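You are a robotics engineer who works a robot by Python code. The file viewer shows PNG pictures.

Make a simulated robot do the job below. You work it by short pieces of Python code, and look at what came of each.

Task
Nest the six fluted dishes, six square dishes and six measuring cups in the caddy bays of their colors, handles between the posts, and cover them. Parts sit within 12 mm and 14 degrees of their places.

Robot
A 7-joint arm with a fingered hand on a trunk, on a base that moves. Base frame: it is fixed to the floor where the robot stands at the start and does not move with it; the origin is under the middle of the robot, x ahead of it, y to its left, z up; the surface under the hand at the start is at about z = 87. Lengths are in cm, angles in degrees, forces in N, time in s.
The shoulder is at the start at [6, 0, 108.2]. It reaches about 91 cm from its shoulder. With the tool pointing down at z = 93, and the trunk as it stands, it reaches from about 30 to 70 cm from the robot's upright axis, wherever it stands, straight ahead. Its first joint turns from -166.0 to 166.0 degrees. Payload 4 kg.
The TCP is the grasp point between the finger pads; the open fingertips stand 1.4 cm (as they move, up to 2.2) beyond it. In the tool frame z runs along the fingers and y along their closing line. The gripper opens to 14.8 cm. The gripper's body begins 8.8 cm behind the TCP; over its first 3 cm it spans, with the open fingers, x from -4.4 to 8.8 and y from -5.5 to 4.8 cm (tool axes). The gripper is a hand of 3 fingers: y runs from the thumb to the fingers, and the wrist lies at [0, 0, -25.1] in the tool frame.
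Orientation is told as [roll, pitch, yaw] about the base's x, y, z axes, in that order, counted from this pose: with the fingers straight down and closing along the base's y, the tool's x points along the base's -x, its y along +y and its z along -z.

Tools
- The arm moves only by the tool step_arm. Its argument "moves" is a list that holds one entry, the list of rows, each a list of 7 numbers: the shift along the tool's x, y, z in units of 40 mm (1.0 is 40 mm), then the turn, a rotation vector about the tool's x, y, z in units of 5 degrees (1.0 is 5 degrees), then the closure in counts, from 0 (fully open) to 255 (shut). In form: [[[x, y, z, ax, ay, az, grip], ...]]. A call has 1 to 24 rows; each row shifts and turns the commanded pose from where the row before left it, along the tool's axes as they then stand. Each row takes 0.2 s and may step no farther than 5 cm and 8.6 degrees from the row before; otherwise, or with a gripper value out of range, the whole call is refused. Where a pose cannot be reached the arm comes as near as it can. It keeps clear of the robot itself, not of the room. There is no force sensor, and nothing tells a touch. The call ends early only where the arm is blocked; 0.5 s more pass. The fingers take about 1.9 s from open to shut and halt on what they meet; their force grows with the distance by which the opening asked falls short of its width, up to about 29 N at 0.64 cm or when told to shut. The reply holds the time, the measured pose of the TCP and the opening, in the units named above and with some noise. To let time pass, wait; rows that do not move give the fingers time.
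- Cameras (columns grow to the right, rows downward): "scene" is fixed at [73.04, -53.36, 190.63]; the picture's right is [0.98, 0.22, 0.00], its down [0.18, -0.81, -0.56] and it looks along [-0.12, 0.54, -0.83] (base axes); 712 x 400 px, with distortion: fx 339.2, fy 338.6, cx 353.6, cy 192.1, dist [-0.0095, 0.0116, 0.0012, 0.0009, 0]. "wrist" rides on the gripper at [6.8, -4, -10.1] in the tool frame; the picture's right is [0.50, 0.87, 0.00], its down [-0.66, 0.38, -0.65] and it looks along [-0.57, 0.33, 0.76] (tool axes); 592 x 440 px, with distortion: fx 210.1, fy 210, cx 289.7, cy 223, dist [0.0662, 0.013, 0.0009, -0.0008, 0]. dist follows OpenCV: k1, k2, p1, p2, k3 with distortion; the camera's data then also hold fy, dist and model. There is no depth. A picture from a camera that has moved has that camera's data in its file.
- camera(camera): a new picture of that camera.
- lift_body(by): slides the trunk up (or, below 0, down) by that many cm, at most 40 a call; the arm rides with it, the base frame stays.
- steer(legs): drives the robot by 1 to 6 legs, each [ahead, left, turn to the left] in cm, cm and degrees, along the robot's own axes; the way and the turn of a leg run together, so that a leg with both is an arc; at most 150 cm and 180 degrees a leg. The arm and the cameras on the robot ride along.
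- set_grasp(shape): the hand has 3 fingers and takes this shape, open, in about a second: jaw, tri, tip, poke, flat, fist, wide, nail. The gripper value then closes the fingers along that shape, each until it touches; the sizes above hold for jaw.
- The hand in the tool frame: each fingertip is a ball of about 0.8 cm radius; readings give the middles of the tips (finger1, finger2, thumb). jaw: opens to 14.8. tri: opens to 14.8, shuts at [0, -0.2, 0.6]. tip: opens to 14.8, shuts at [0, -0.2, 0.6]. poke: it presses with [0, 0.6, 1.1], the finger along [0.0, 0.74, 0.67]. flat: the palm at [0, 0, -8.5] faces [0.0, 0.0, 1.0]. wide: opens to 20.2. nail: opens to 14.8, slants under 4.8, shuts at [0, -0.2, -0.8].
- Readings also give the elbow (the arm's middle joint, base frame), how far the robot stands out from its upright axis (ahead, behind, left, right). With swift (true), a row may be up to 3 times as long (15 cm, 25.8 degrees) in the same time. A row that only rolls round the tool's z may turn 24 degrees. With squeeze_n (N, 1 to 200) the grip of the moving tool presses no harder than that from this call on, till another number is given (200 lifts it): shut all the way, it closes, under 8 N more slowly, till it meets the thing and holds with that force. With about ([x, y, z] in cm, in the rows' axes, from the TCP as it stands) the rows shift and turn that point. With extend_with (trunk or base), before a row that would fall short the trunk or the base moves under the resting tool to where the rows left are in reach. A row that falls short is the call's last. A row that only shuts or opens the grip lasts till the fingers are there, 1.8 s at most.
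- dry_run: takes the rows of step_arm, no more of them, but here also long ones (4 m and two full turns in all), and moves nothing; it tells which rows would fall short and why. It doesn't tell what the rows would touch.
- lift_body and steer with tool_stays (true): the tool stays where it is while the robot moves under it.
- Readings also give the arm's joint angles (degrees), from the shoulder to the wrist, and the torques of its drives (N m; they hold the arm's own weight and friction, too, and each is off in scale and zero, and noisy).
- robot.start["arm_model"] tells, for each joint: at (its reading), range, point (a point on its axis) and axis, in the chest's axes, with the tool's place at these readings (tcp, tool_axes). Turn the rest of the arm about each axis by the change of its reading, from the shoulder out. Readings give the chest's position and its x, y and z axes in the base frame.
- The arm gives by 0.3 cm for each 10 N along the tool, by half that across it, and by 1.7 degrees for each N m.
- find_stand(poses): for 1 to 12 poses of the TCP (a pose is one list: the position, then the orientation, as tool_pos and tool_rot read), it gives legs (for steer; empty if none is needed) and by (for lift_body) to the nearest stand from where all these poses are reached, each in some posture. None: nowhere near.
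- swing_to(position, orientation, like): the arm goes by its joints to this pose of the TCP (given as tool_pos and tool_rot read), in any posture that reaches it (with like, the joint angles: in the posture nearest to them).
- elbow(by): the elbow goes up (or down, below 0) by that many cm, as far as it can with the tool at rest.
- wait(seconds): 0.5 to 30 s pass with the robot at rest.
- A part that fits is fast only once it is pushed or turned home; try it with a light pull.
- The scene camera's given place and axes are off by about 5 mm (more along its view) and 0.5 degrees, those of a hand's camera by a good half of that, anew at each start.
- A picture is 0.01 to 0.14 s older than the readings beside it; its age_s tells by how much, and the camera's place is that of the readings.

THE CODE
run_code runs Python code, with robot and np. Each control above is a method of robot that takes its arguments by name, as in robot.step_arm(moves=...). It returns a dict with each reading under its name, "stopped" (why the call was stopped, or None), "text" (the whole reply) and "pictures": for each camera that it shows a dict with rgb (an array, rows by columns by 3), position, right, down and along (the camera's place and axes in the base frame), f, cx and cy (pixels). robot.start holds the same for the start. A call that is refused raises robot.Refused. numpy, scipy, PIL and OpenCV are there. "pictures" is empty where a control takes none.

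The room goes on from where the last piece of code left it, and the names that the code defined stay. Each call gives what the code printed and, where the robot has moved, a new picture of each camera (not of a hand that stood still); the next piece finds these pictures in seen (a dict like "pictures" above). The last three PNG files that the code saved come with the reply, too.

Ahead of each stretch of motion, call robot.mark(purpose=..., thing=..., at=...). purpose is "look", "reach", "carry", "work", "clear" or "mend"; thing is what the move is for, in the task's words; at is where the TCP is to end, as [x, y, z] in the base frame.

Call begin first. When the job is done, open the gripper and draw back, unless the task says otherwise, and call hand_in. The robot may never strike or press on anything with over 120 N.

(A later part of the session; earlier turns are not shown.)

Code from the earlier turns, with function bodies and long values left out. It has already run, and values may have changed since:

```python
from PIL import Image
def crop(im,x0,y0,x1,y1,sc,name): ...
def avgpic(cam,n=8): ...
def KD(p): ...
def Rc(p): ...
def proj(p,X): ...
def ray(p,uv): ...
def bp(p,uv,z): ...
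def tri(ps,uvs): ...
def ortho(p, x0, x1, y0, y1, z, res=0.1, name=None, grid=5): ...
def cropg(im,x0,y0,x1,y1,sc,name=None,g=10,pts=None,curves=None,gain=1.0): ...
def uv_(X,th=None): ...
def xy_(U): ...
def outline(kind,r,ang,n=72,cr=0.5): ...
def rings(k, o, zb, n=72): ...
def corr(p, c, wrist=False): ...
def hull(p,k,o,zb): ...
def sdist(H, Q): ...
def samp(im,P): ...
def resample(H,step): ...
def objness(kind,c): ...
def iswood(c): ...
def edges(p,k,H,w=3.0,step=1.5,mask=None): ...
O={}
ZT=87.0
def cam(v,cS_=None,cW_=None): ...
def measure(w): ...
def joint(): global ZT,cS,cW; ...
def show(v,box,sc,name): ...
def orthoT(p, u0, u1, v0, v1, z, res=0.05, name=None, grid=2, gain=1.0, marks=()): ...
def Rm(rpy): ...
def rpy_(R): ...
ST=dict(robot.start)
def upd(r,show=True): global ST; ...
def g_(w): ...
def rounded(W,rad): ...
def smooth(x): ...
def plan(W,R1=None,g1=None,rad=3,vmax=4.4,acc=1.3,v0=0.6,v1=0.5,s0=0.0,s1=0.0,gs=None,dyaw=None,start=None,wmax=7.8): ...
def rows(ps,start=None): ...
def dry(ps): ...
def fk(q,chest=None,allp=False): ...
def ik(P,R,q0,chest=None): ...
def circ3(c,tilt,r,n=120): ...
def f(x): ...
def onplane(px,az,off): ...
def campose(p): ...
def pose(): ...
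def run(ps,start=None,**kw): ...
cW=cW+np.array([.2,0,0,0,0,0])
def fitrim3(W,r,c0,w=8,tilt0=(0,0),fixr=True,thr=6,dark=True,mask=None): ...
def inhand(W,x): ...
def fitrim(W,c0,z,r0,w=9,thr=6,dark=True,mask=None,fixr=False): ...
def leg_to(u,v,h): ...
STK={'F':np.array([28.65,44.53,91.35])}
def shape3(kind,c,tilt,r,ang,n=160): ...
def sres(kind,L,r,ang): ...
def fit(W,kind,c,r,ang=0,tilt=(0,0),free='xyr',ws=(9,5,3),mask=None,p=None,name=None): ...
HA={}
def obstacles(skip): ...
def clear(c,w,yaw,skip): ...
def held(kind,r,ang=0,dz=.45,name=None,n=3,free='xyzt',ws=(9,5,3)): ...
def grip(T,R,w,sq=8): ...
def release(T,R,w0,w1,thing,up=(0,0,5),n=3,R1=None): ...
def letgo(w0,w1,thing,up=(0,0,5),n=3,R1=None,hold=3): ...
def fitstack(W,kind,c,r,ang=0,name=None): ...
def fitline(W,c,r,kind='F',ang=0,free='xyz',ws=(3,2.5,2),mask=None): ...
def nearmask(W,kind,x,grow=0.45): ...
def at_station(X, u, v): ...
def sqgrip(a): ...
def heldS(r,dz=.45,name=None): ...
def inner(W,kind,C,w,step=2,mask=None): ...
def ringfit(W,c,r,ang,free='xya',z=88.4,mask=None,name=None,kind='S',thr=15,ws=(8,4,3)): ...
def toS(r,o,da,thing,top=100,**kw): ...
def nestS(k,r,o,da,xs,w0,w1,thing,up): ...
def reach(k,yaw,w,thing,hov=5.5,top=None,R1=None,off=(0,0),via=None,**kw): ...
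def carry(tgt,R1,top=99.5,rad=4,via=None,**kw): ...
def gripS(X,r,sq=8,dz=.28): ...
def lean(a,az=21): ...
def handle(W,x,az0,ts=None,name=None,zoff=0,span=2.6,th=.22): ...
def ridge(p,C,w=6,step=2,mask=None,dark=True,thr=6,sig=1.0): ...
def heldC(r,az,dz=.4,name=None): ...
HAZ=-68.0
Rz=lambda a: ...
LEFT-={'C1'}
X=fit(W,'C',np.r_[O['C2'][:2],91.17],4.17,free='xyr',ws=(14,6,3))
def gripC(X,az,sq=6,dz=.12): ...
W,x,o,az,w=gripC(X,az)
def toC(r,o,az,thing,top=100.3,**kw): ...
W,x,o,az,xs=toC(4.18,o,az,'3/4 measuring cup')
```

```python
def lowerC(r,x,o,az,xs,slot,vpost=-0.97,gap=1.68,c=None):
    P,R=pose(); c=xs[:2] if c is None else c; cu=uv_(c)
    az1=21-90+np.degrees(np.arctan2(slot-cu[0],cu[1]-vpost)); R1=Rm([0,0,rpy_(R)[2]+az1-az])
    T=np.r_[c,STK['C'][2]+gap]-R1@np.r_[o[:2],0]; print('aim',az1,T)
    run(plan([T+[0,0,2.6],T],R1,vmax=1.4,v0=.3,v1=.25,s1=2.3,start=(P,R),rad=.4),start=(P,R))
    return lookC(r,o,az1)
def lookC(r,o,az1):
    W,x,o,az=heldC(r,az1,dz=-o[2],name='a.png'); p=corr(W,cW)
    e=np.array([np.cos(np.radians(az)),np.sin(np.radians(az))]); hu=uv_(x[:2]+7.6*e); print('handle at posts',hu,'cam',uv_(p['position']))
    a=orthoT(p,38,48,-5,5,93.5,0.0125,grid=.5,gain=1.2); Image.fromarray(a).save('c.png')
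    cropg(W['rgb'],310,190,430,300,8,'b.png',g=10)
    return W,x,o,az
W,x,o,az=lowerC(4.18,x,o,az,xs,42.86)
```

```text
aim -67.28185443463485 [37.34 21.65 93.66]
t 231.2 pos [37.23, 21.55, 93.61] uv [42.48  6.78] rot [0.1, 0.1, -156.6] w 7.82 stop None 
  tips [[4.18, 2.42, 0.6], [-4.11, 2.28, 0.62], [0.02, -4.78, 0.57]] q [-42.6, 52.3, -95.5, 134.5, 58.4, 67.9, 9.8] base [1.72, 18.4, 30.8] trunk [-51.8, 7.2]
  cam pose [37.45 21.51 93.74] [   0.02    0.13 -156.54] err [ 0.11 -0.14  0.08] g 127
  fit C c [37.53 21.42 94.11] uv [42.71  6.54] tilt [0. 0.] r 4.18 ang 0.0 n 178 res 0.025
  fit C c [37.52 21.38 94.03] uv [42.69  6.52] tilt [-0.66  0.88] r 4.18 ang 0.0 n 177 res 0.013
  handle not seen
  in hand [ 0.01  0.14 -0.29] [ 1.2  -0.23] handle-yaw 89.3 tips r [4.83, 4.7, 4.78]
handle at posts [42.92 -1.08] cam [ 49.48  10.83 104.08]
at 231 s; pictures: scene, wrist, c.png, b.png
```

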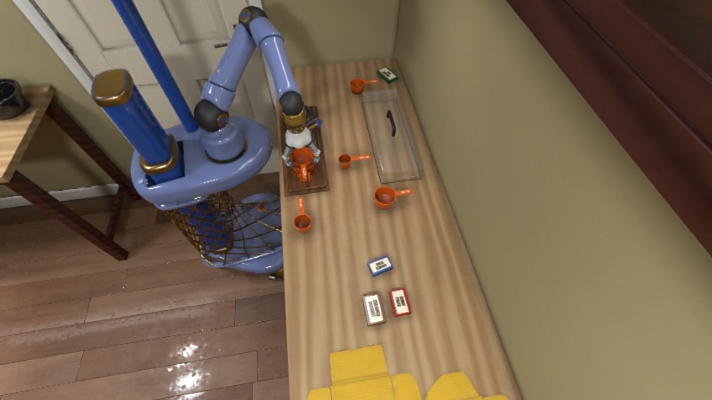

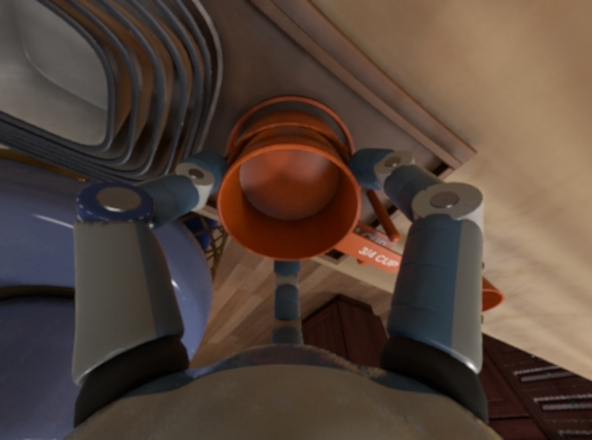

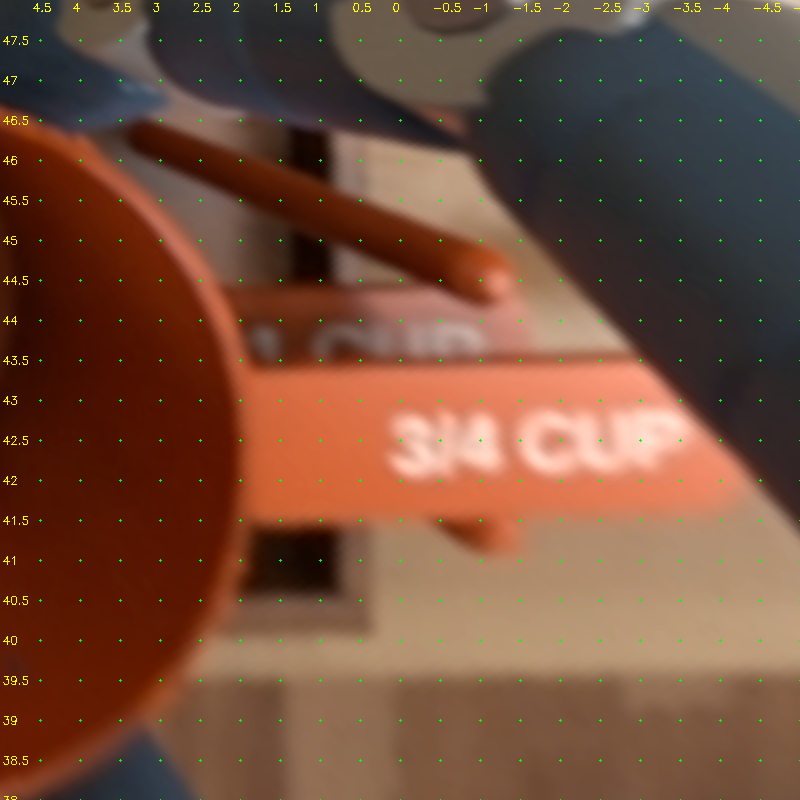

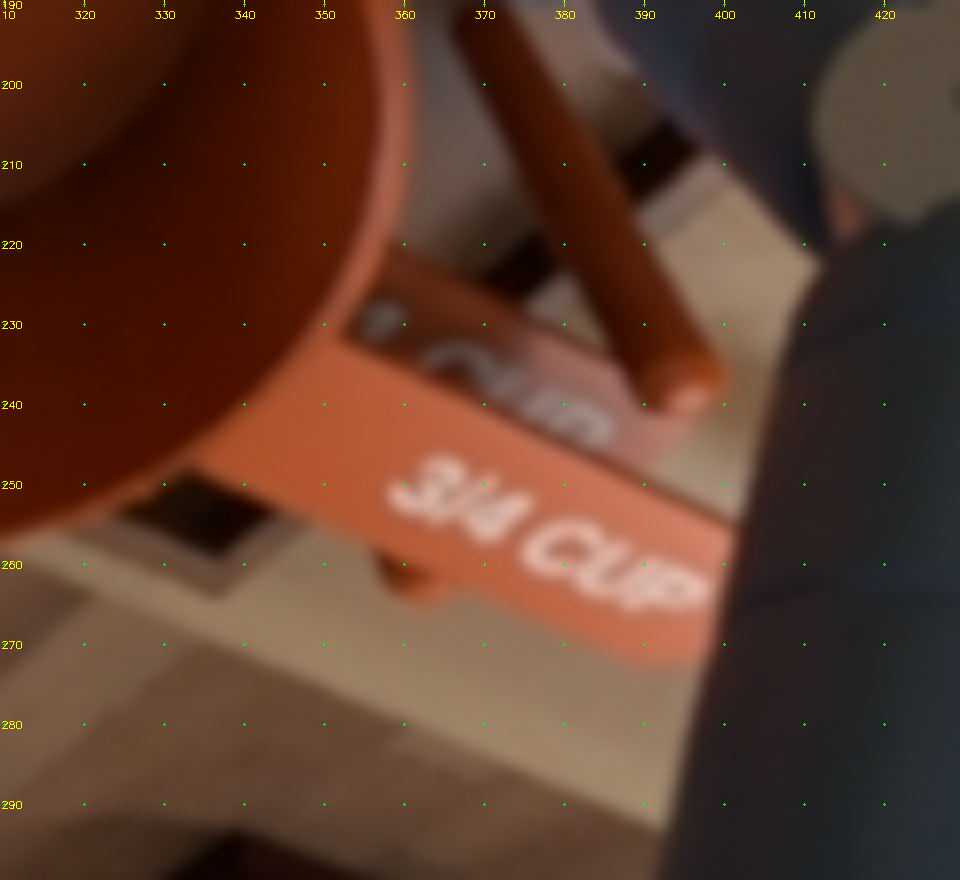

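```python
def dropC(k,r,x,w,thing,up=(0,0,4.8)):
    letgo(w-1.15,w+.9,thing,up=up,n=2,hold=3)
    W=avgpic('wrist',6); c=np.r_[x[:2],STK['C'][2]+.28]
    x=fit(W,'C',c,r,free='xy',ws=(4,3)); x=fit(W,'C',x[:3],r,free='xyz',ws=(3,2)); x=fit(W,'C',x[:3],r,free='xyzt',ws=(2,2),name='a.png')
    Image.fromarray(orthoT(corr(W,cW),36,50,-6,13,x[2],0.015,grid=1,gain=1.2)).save('b.png')
    Sn=avgpic('scene',6); cropg(Sn['rgb'],280,140,335,200,14,'c.png',g=0,gain=1.2)
    LEFT.discard(k); return W,x
W,x=dropC('C2',4.18,x,w,'3/4 measuring cup')
```

```text
t 234.1 pos [37.35, 21.39, 98.48] uv [42.53  6.58] rot [0.0, -0.1, -156.7] w 9.61 stop None 
  tips [[4.77, 2.69, 0.6], [-4.75, 2.81, 0.6], [-0.01, -5.58, 0.64]] q [-45.9, 51.3, -103.9, 130.6, 51.7, 74.6, 13.1] base [1.72, 18.4, 30.8] trunk [-51.8, 7.2]
  cam pose [37.5  21.58 98.63] [   0.     -0.05 -156.61] err [0.05 0.08 0.09] g 91
  fit C c [37.59 21.48 92.26] uv [42.8   6.58] tilt [0. 0.] r 4.18 ang 0.0 n 139 res 0.022
  fit C c [37.57 21.46 92.17] uv [42.77  6.57] tilt [0. 0.] r 4.18 ang 0.0 n 138 res 0.017
  fit C c [37.56 21.45 92.1 ] uv [42.75  6.56] tilt [-1.27  0.34] r 4.18 ang 0.0 n 138 res 0.003
at 234 s; pictures: scene, wrist, a.png, b.png, c.png
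```

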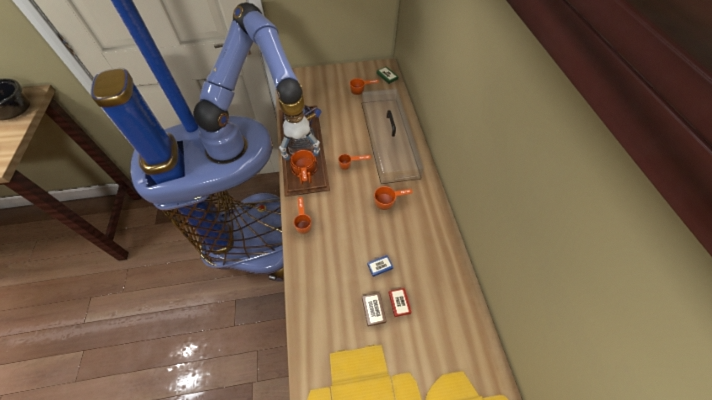

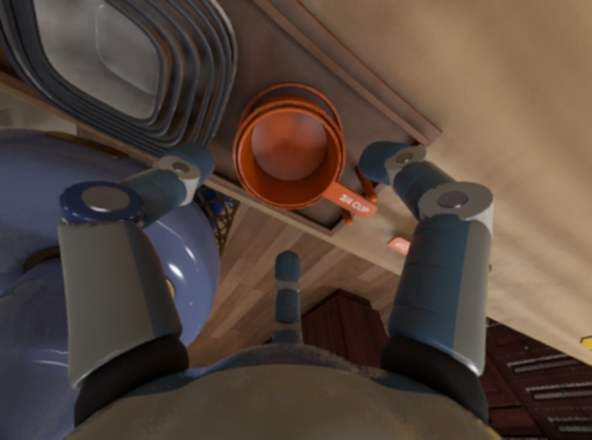

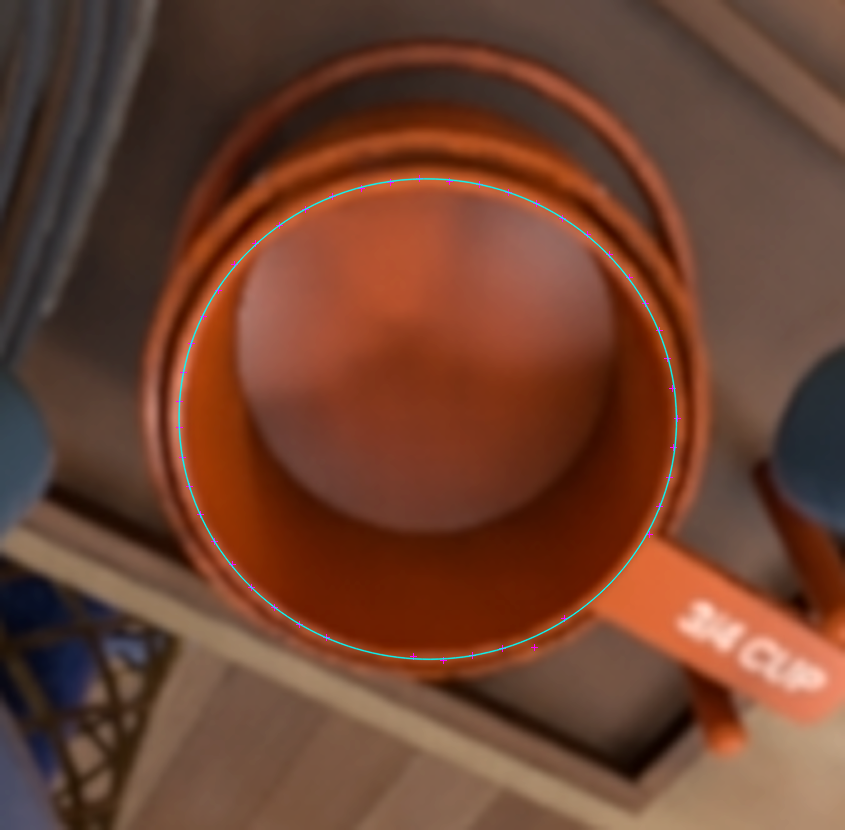

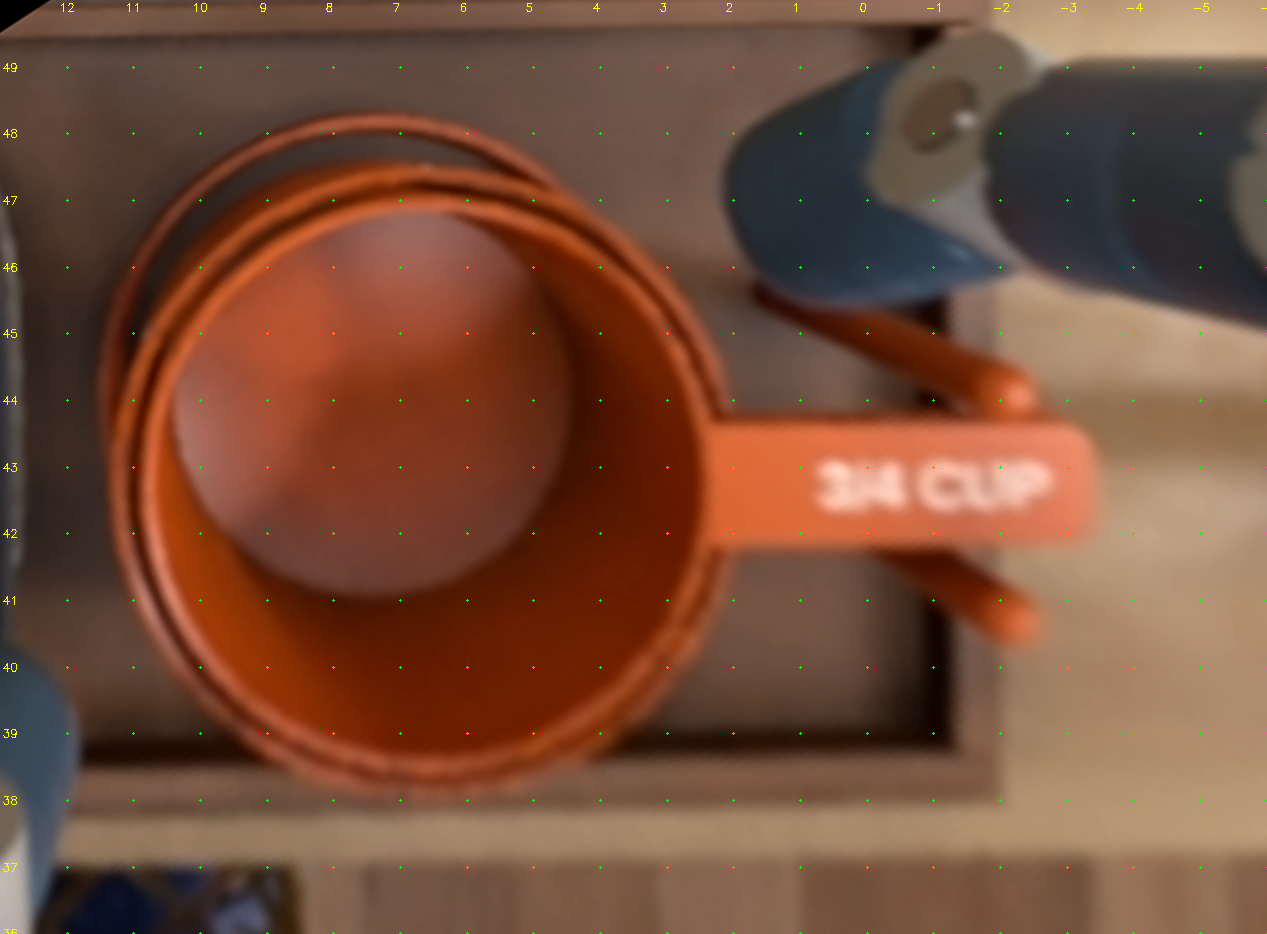

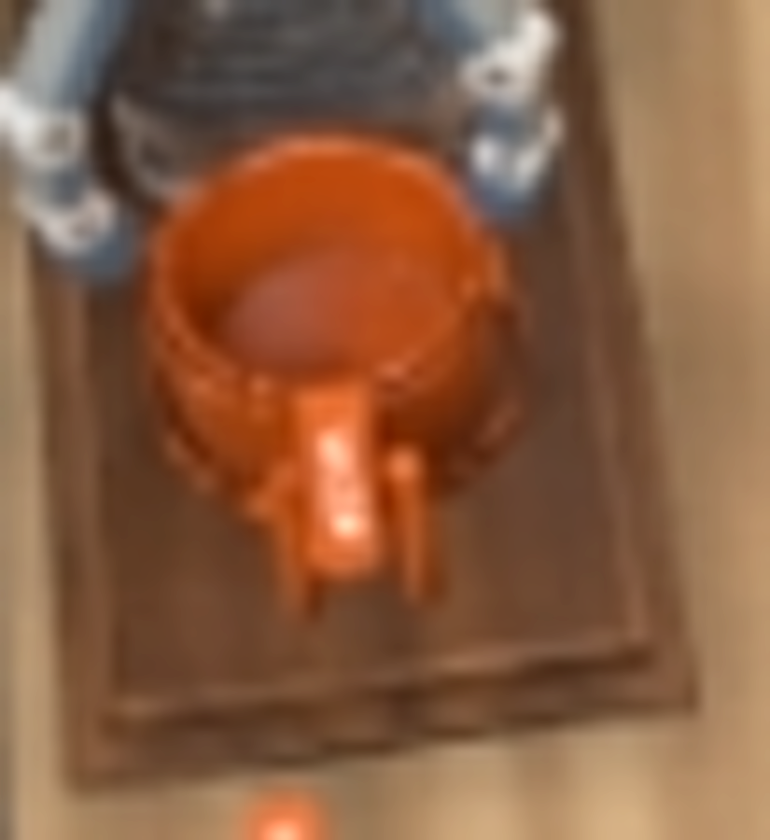

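```python
STK['C']=np.array([37.53,21.47,92.22])
import inspect
print(STK,LEFT)
print({k:np.round(O[k],2) for k in O if k[0]=='C'}); print(HA)
```

```text
{'F': array([27.76, 44.77, 93.26]), 'S': array([32.63, 32.65, 93.16]), 'C': array([37.53, 21.47, 92.22])} {'C5', 'C3', 'C6', 'C4'}
{'C1': array([ 95.2 , -24.45,   4.65,   4.2 ,   4.41,  -0.  ]), 'C2': array([34.25, 62.7 ,  4.2 ,  3.68,  4.33,  0.  ]), 'C3': array([70.22, 12.82,  3.74,  3.2 ,  4.24,  0.  ]), 'C4': array([47.96, 69.89,  3.29,  2.81,  4.16,  0.  ]), 'C5': array([45.02, -3.42,  2.86,  2.4 ,  4.08, -0.  ]), 'C6': array([52.66, 25.88,  2.43,  1.87,  4.  ,  0.  ])}
{'C1': np.float64(47.98412075064255), 'C2': np.float64(17.17895769805792), 'C3': np.float64(22.051398309720508), 'C4': np.float64(20.15114389154592), 'C5': np.float64(111.0549497272053), 'C6': np.float64(16.99069380184514)}
at 234 s; pictures: none, as the robot has not moved
```

```python
Sn=avgpic('scene',6); cropg(Sn['rgb'],220,60,460,280,4,'a.png',g=0,gain=1.2)
for k,az in [('C3',23.8),('C4',21),('C5',111),('C6',18)]:
    print(k,uv_(O[k][:2]),clear(O[k],2*O[k][2]+1.75,az-90,[k]))
print(pose(),ZT)
```

```text
C3 [ 70.15 -13.19] (1.8, 'lid')
C4 [69.82 48.06] (2.8, 'lid')
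C5 [ 40.8  -19.33] (13.9, 'posts')
C6 [58.44  5.29] (5.8, 'stackC')
(array([37.5 , 21.58, 98.63]), array([[ 0.92,  0.4 , -0.  ],
       [ 0.4 , -0.92, -0.  ],
       [-0.  ,  0.  , -1.  ]])) 86.7899963933847
at 234 s; pictures: a.png
```

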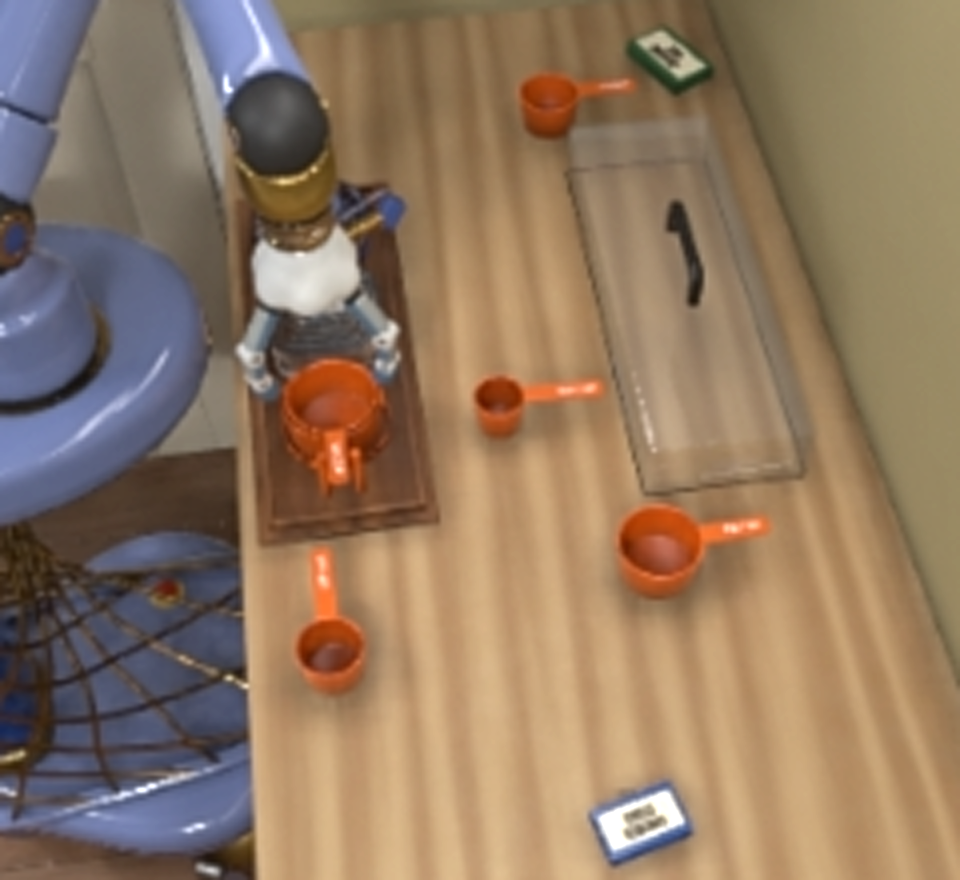

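```python
O['C3'][:2]=[70.01,13.04]
r=3.75
W=reach('C3',23.8-90,2*r+1.75,'2/3 measuring cup',top=98.8,hov=5.3)
X=fit(W,'C',np.r_[O['C3'][:2],91.15],r,free='xyr',ws=(14,6,3)); az=handle(W,X,23.8,name='a.png')
print(X,az,ST['joints'] if 'joints' in ST else ST.keys())
```

```text
t 237.7 pos [69.6, 13.12, 96.09] uv [ 69.68 -12.69] rot [-0.2, -0.2, -66.0] w 9.29 stop None 
  tips [[4.61, 2.69, 0.61], [-4.65, 2.74, 0.62], [0.0, -5.42, 0.64]] q [22.8, 67.0, -54.1, 37.5, 48.0, 89.1, -45.7] base [1.72, 18.4, 30.8] trunk [-51.8, 7.2]
  cam pose [69.68 13.31 96.16] [ -0.35  -0.09 -65.96] err [-0.33  0.27 -0.18] g 96
  fit C c [69.93 13.18 91.15] uv [ 70.01 -12.76] tilt [0. 0.] r 3.72 ang 0.0 n 113 res 0.018
  handle az 24.0 width 1.86 n 23 spread 0.02 cor 0.05
[69.93 13.18 91.15  0.    0.    3.72  0.  ] 23.964604826652323 dict_keys(['stopped', 'text', 'time_s', 'tool_pos', 'tool_rot', 'grip_width', 'shape', 'fingertips', 'joint angles', 'joint torques', 'elbow', "joints allow a turn about the tool's z of", 'trunk travel left (down, up)', 'robot x, y, heading', 'stands out', 'chest position', 'chest axes'])
at 238 s; pictures: scene, wrist, a.png
```

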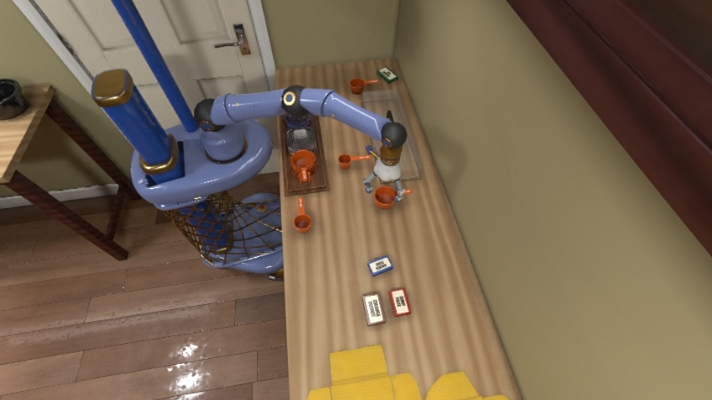

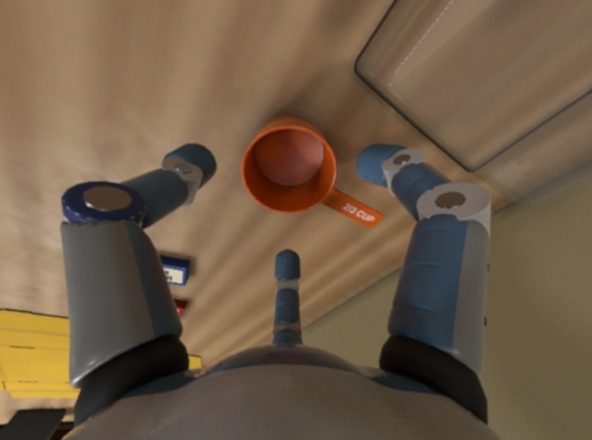

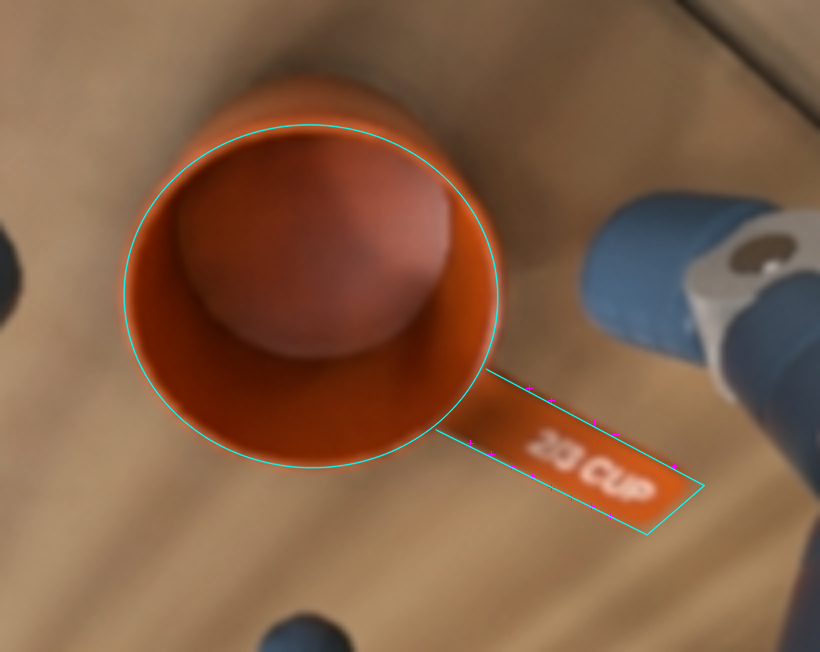

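```python
WL3=W
r=X[5]
W,x,o,az,w=gripC(X,az)
print(x,o,az,w)
```

```text
t 239.7 pos [69.92, 12.84, 91.0] uv [ 69.88 -13.07] rot [0.4, -0.1, -66.1] w 7.07 stop None 
  tips [[3.68, 2.23, 0.61], [-3.65, 2.09, 0.64], [-0.01, -4.38, 0.55]] q [21.3, 69.9, -54.7, 42.4, 50.6, 83.2, -48.2] base [1.72, 18.4, 30.8] trunk [-51.8, 7.2]
  cam pose [69.95 12.99 91.07] [  0.28  -0.24 -66.03] err [ 0.02 -0.18  0.04] g 143
  fit C c [69.92 12.93 91.07] uv [ 69.91 -12.98] tilt [0. 0.] r 3.72 ang 0.0 n 122 res 0.015
  fit C c [69.93 12.93 91.05] uv [ 69.92 -12.99] tilt [-0.68  0.23] r 3.72 ang 0.0 n 125 res 0.012
  handle az 22.8 width 1.88 n 23 spread 0.02 cor 0.06
  in hand [-0.05 -0.04  0.02] [0.28 0.76] handle-yaw 88.9 tips r [4.3, 4.21, 4.38]
asked 6.53 read 7.07
[69.93 12.93 91.05 -0.68  0.23  3.72  0.  ] [-0.05 -0.04  0.02] 22.829664578876177 7.676783552681701
at 240 s; pictures: scene, wrist, a.png
```

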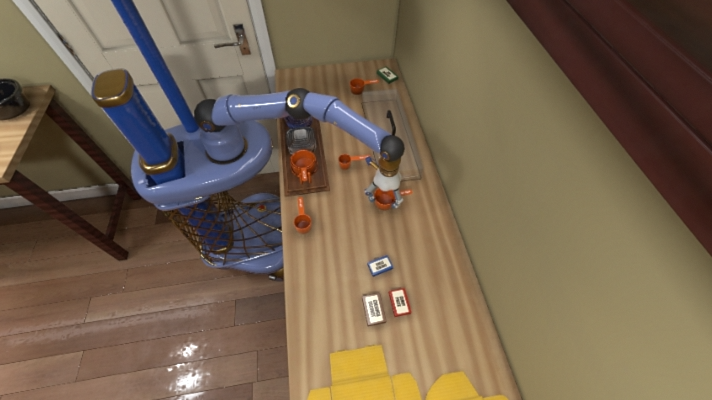

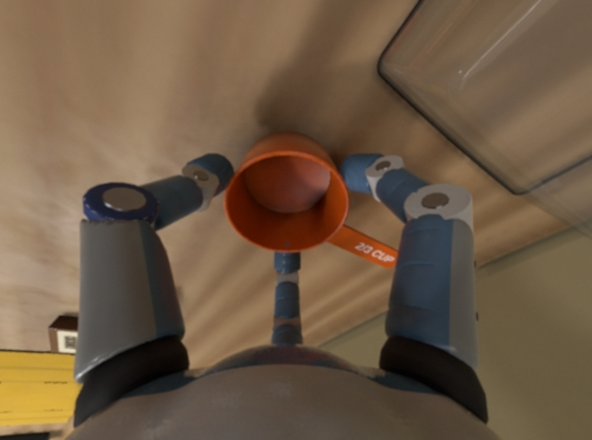

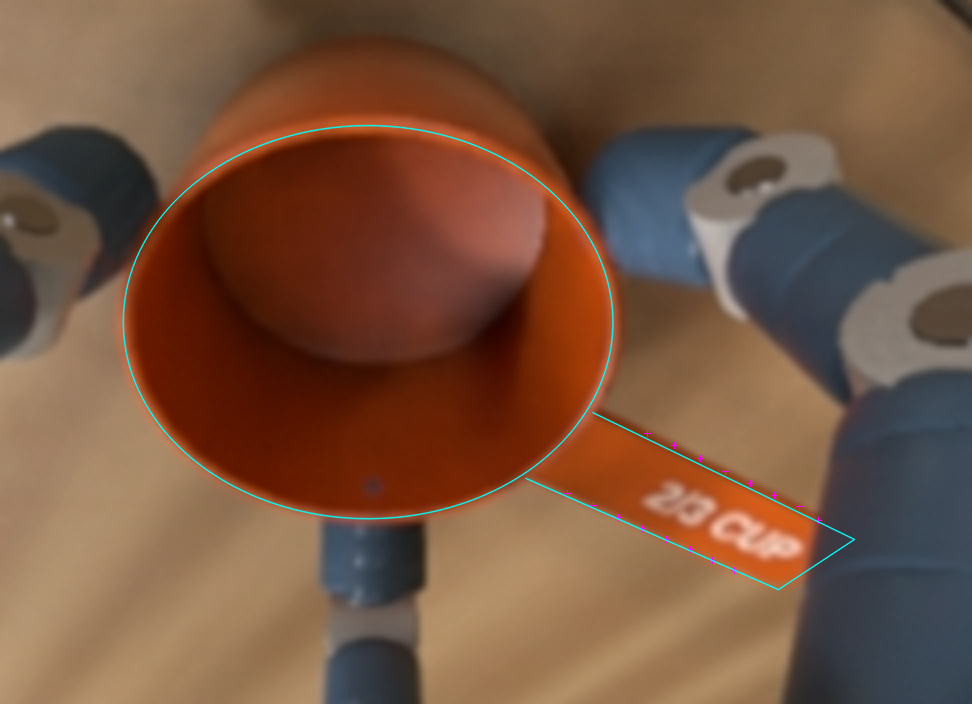

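```python
thing='2/3 measuring cup'
W,x,o,az,xs=toC(r,o,az,thing)
print(x,o,az,xs,uv_(xs[:2]))
```

```text
t 243.5 pos [37.69, 21.39, 97.56] uv [42.85  6.46] rot [-0.5, 0.1, -157.1] w 7.0 stop None 
  tips [[3.89, 2.21, 0.58], [-3.57, 2.11, 0.69], [-0.05, -4.33, 0.64]] q [-44.8, 48.8, -100.8, 130.6, 51.5, 71.6, 14.5] base [1.72, 18.39, 30.8] trunk [-51.8, 7.2]
  cam pose [37.71 21.56 97.61] [  -0.56    0.25 -157.21] err [0.12 0.11 0.07] g 143
  fit C c [37.73 21.53 97.6 ] uv [42.94  6.57] tilt [0. 0.] r 3.72 ang 0.0 n 153 res 0.014
  fit C c [37.74 21.52 97.59] uv [42.95  6.56] tilt [0.57 0.59] r 3.72 ang 0.0 n 155 res 0.013
  handle az -68.0 width 1.92 n 13 spread 0.05 cor 0.06
  in hand [0.01 0.05 0.02] [0.58 0.19] handle-yaw 89.3 tips r [4.47, 4.15, 4.33]
  fit C c [37.42 21.63 92.22] uv [42.69  6.78] tilt [0. 0.] r 4.15 ang 0.0 n 53 res 0.016
cam [ 49.78  10.6  108.01]
[37.74 21.52 97.59  0.57  0.59  3.72  0.  ] [0.01 0.05 0.02] -67.95019321351496 [37.42 21.63 92.22  0.    0.    4.15  0.  ] [42.69  6.78]
at 244 s; pictures: scene, wrist, a.png, b.png, c.png
```

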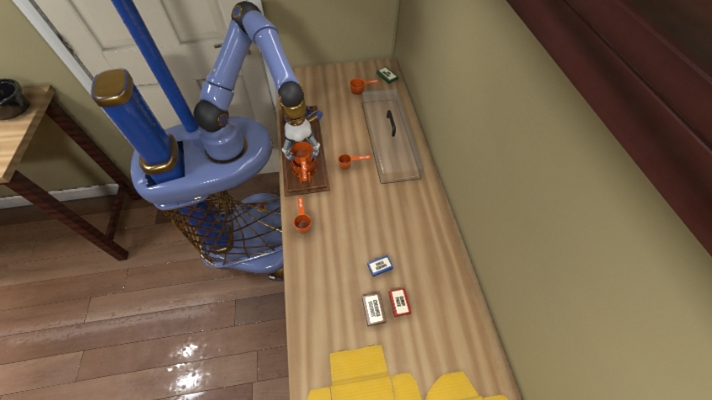

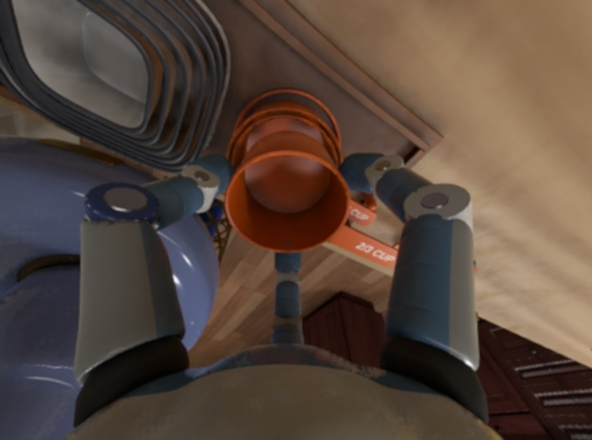

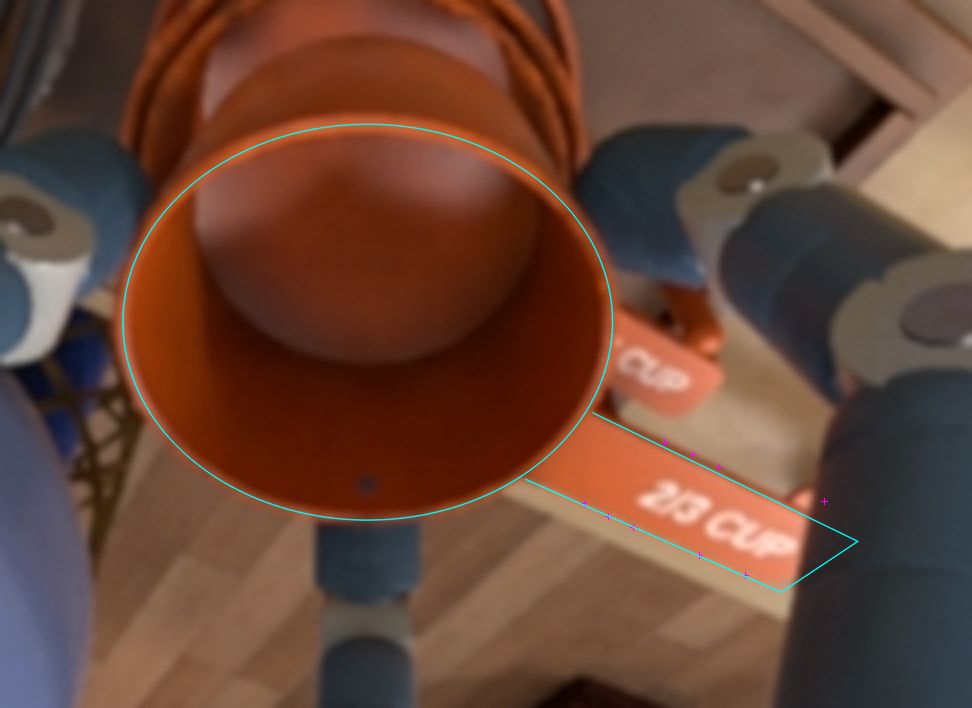

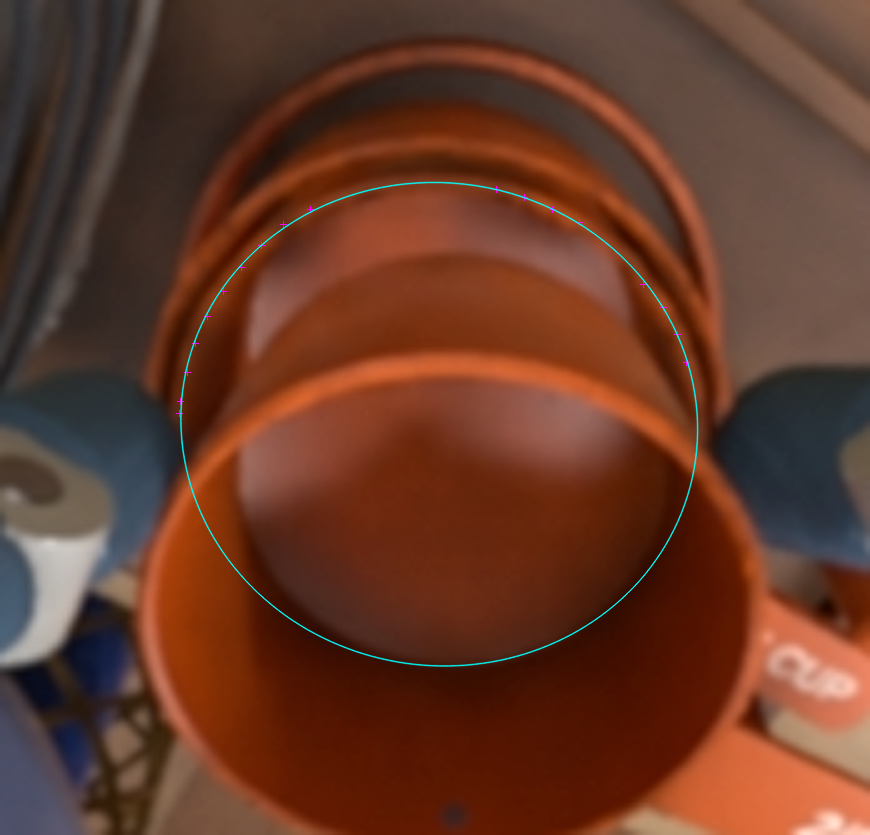

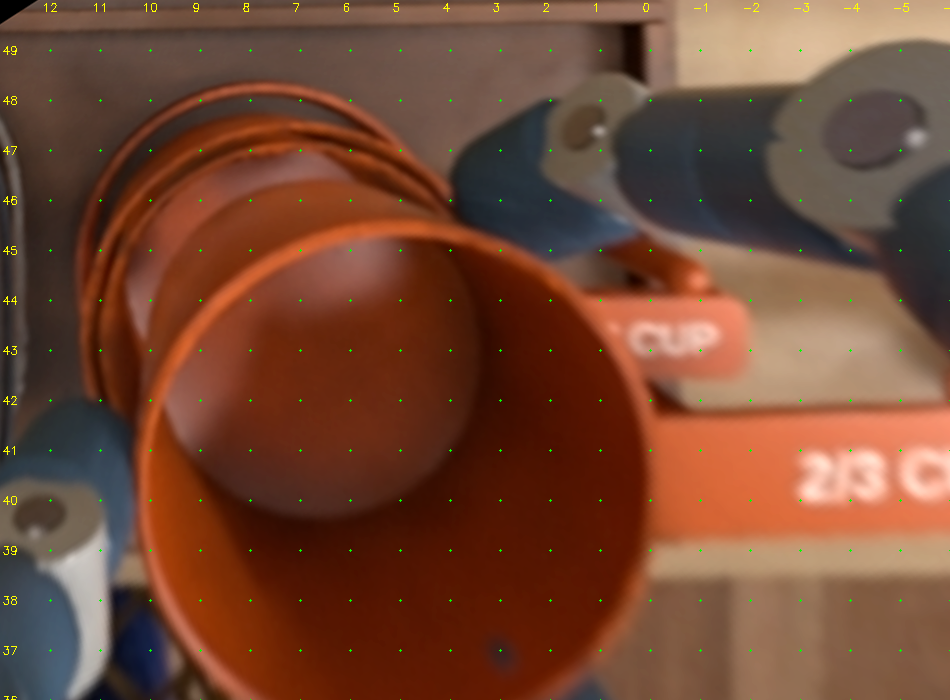

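```python
W,x,o,az=lowerC(r,x,o,az,xs,42.85,c=np.array([37.52,21.55]))
print(x,o,az)
```

```text
aim -68.25611068010572 [37.49 21.59 93.9 ]
t 244.8 pos [37.59, 21.38, 94.06] uv [42.76  6.49] rot [0.3, -0.2, -157.4] w 7.0 stop None 
  tips [[3.89, 2.21, 0.58], [-3.57, 2.11, 0.69], [-0.05, -4.33, 0.64]] q [-42.7, 50.0, -94.4, 133.7, 56.3, 66.0, 12.7] base [1.72, 18.4, 30.8] trunk [-51.8, 7.2]
  cam pose [37.56 21.59 93.9 ] [   0.12   -0.08 -157.39] err [ 0.07 -0.   -0.  ] g 143
  fit C c [37.59 21.57 93.91] uv [42.82  6.66] tilt [0. 0.] r 3.72 ang 0.0 n 157 res 0.014
  fit C c [37.59 21.54 93.87] uv [42.81  6.64] tilt [0.12 0.9 ] r 3.72 ang 0.0 n 158 res 0.014
  handle not seen
  in hand [0.01 0.05 0.03] [0.7  0.58] handle-yaw 89.1 tips r [4.47, 4.15, 4.33]
handle at posts [42.91 -0.96] cam [ 49.71  10.79 104.21]
[37.59 21.54 93.87  0.12  0.9   3.72  0.  ] [0.01 0.05 0.03] -68.25611068010572
at 245 s; pictures: scene, wrist, c.png, b.png
```

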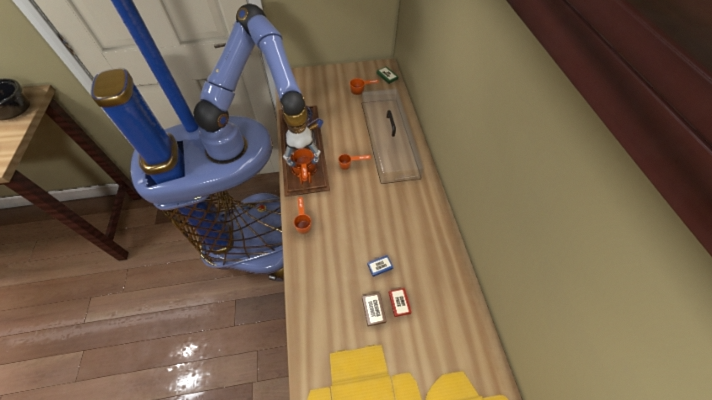

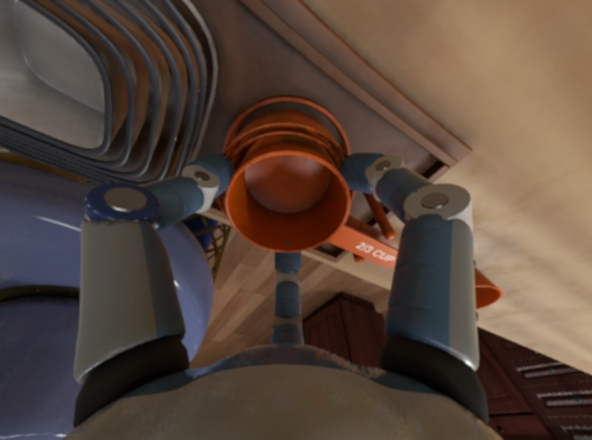

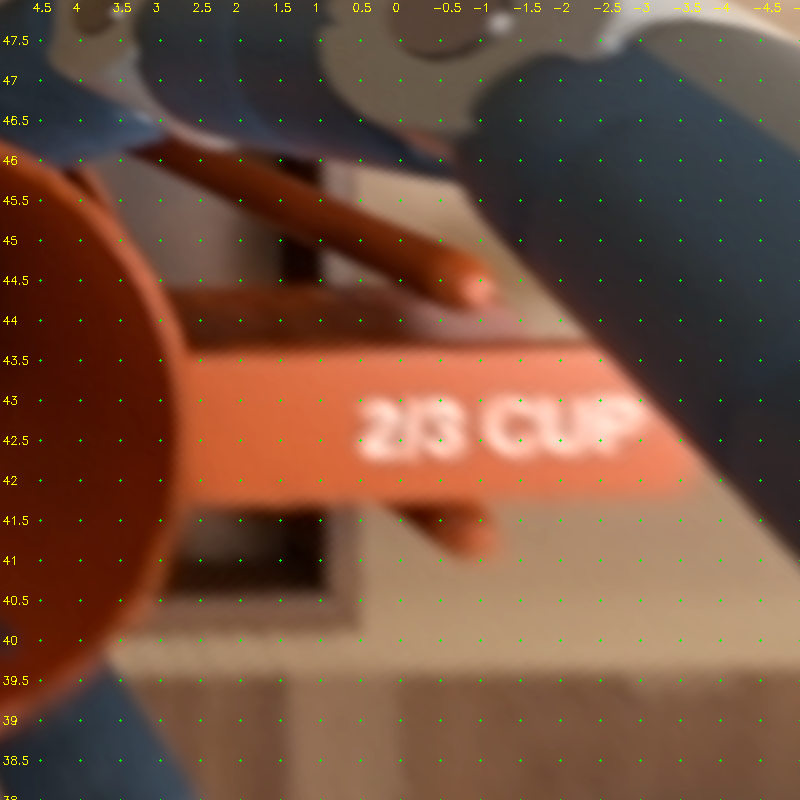

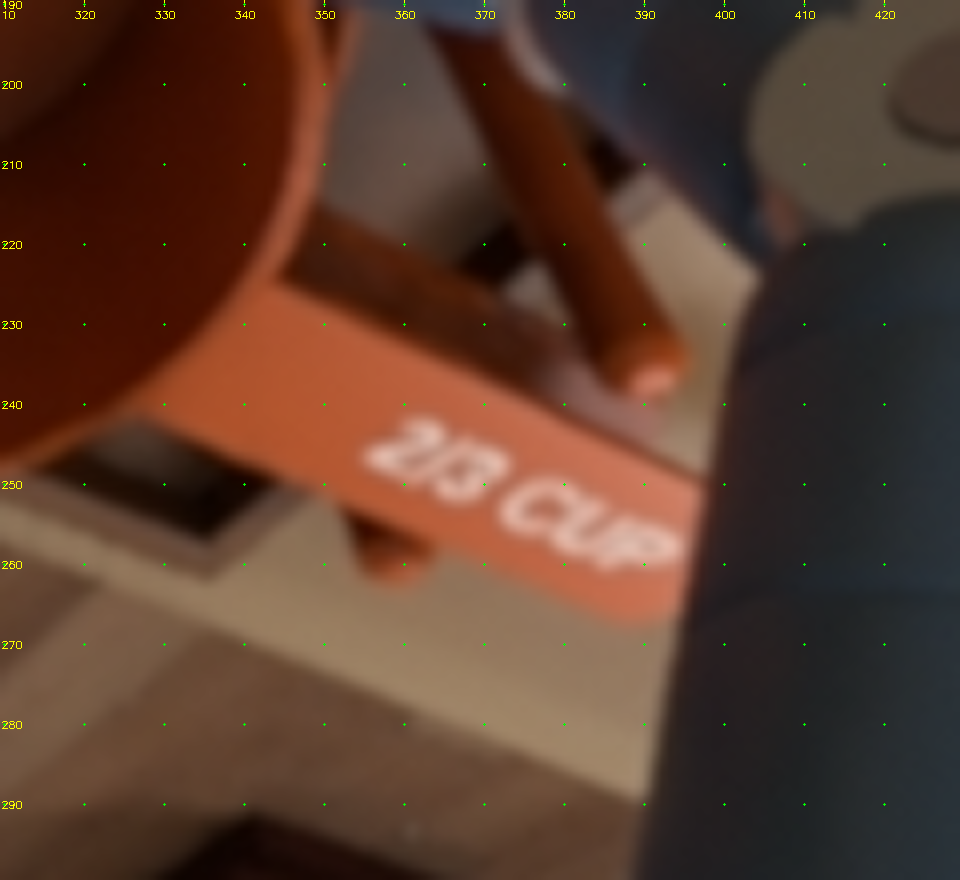

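```python
W,x=dropC('C3',r,x,w,thing)
print(x,uv_(x[:2]))
```

```text
t 247.6 pos [37.51, 21.47, 98.8] uv [42.71  6.6 ] rot [0.4, -0.1, -157.4] w 8.57 stop None 
  tips [[4.43, 2.47, 0.6], [-4.4, 2.48, 0.66], [0.09, -4.99, 0.65]] q [-46.6, 49.1, -103.2, 130.2, 50.0, 72.8, 15.6] base [1.72, 18.4, 30.8] trunk [-51.8, 7.2]
  cam pose [37.55 21.51 98.7 ] [   0.26   -0.1  -157.32] err [-0.01 -0.08  0.  ] g 107
  fit C c [37.64 21.56 92.5 ] uv [42.86  6.64] tilt [0. 0.] r 3.72 ang 0.0 n 130 res 0.021
  fit C c [37.66 21.57 92.57] uv [42.89  6.65] tilt [0. 0.] r 3.72 ang 0.0 n 129 res 0.019
  fit C c [37.65 21.6  92.6 ] uv [42.89  6.67] tilt [-0.72 -1.66] r 3.72 ang 0.0 n 129 res 0.013
[37.65 21.6  92.6  -0.72 -1.66  3.72  0.  ] [42.89  6.67]
at 248 s; pictures: scene, wrist, a.png, b.png, c.png
```

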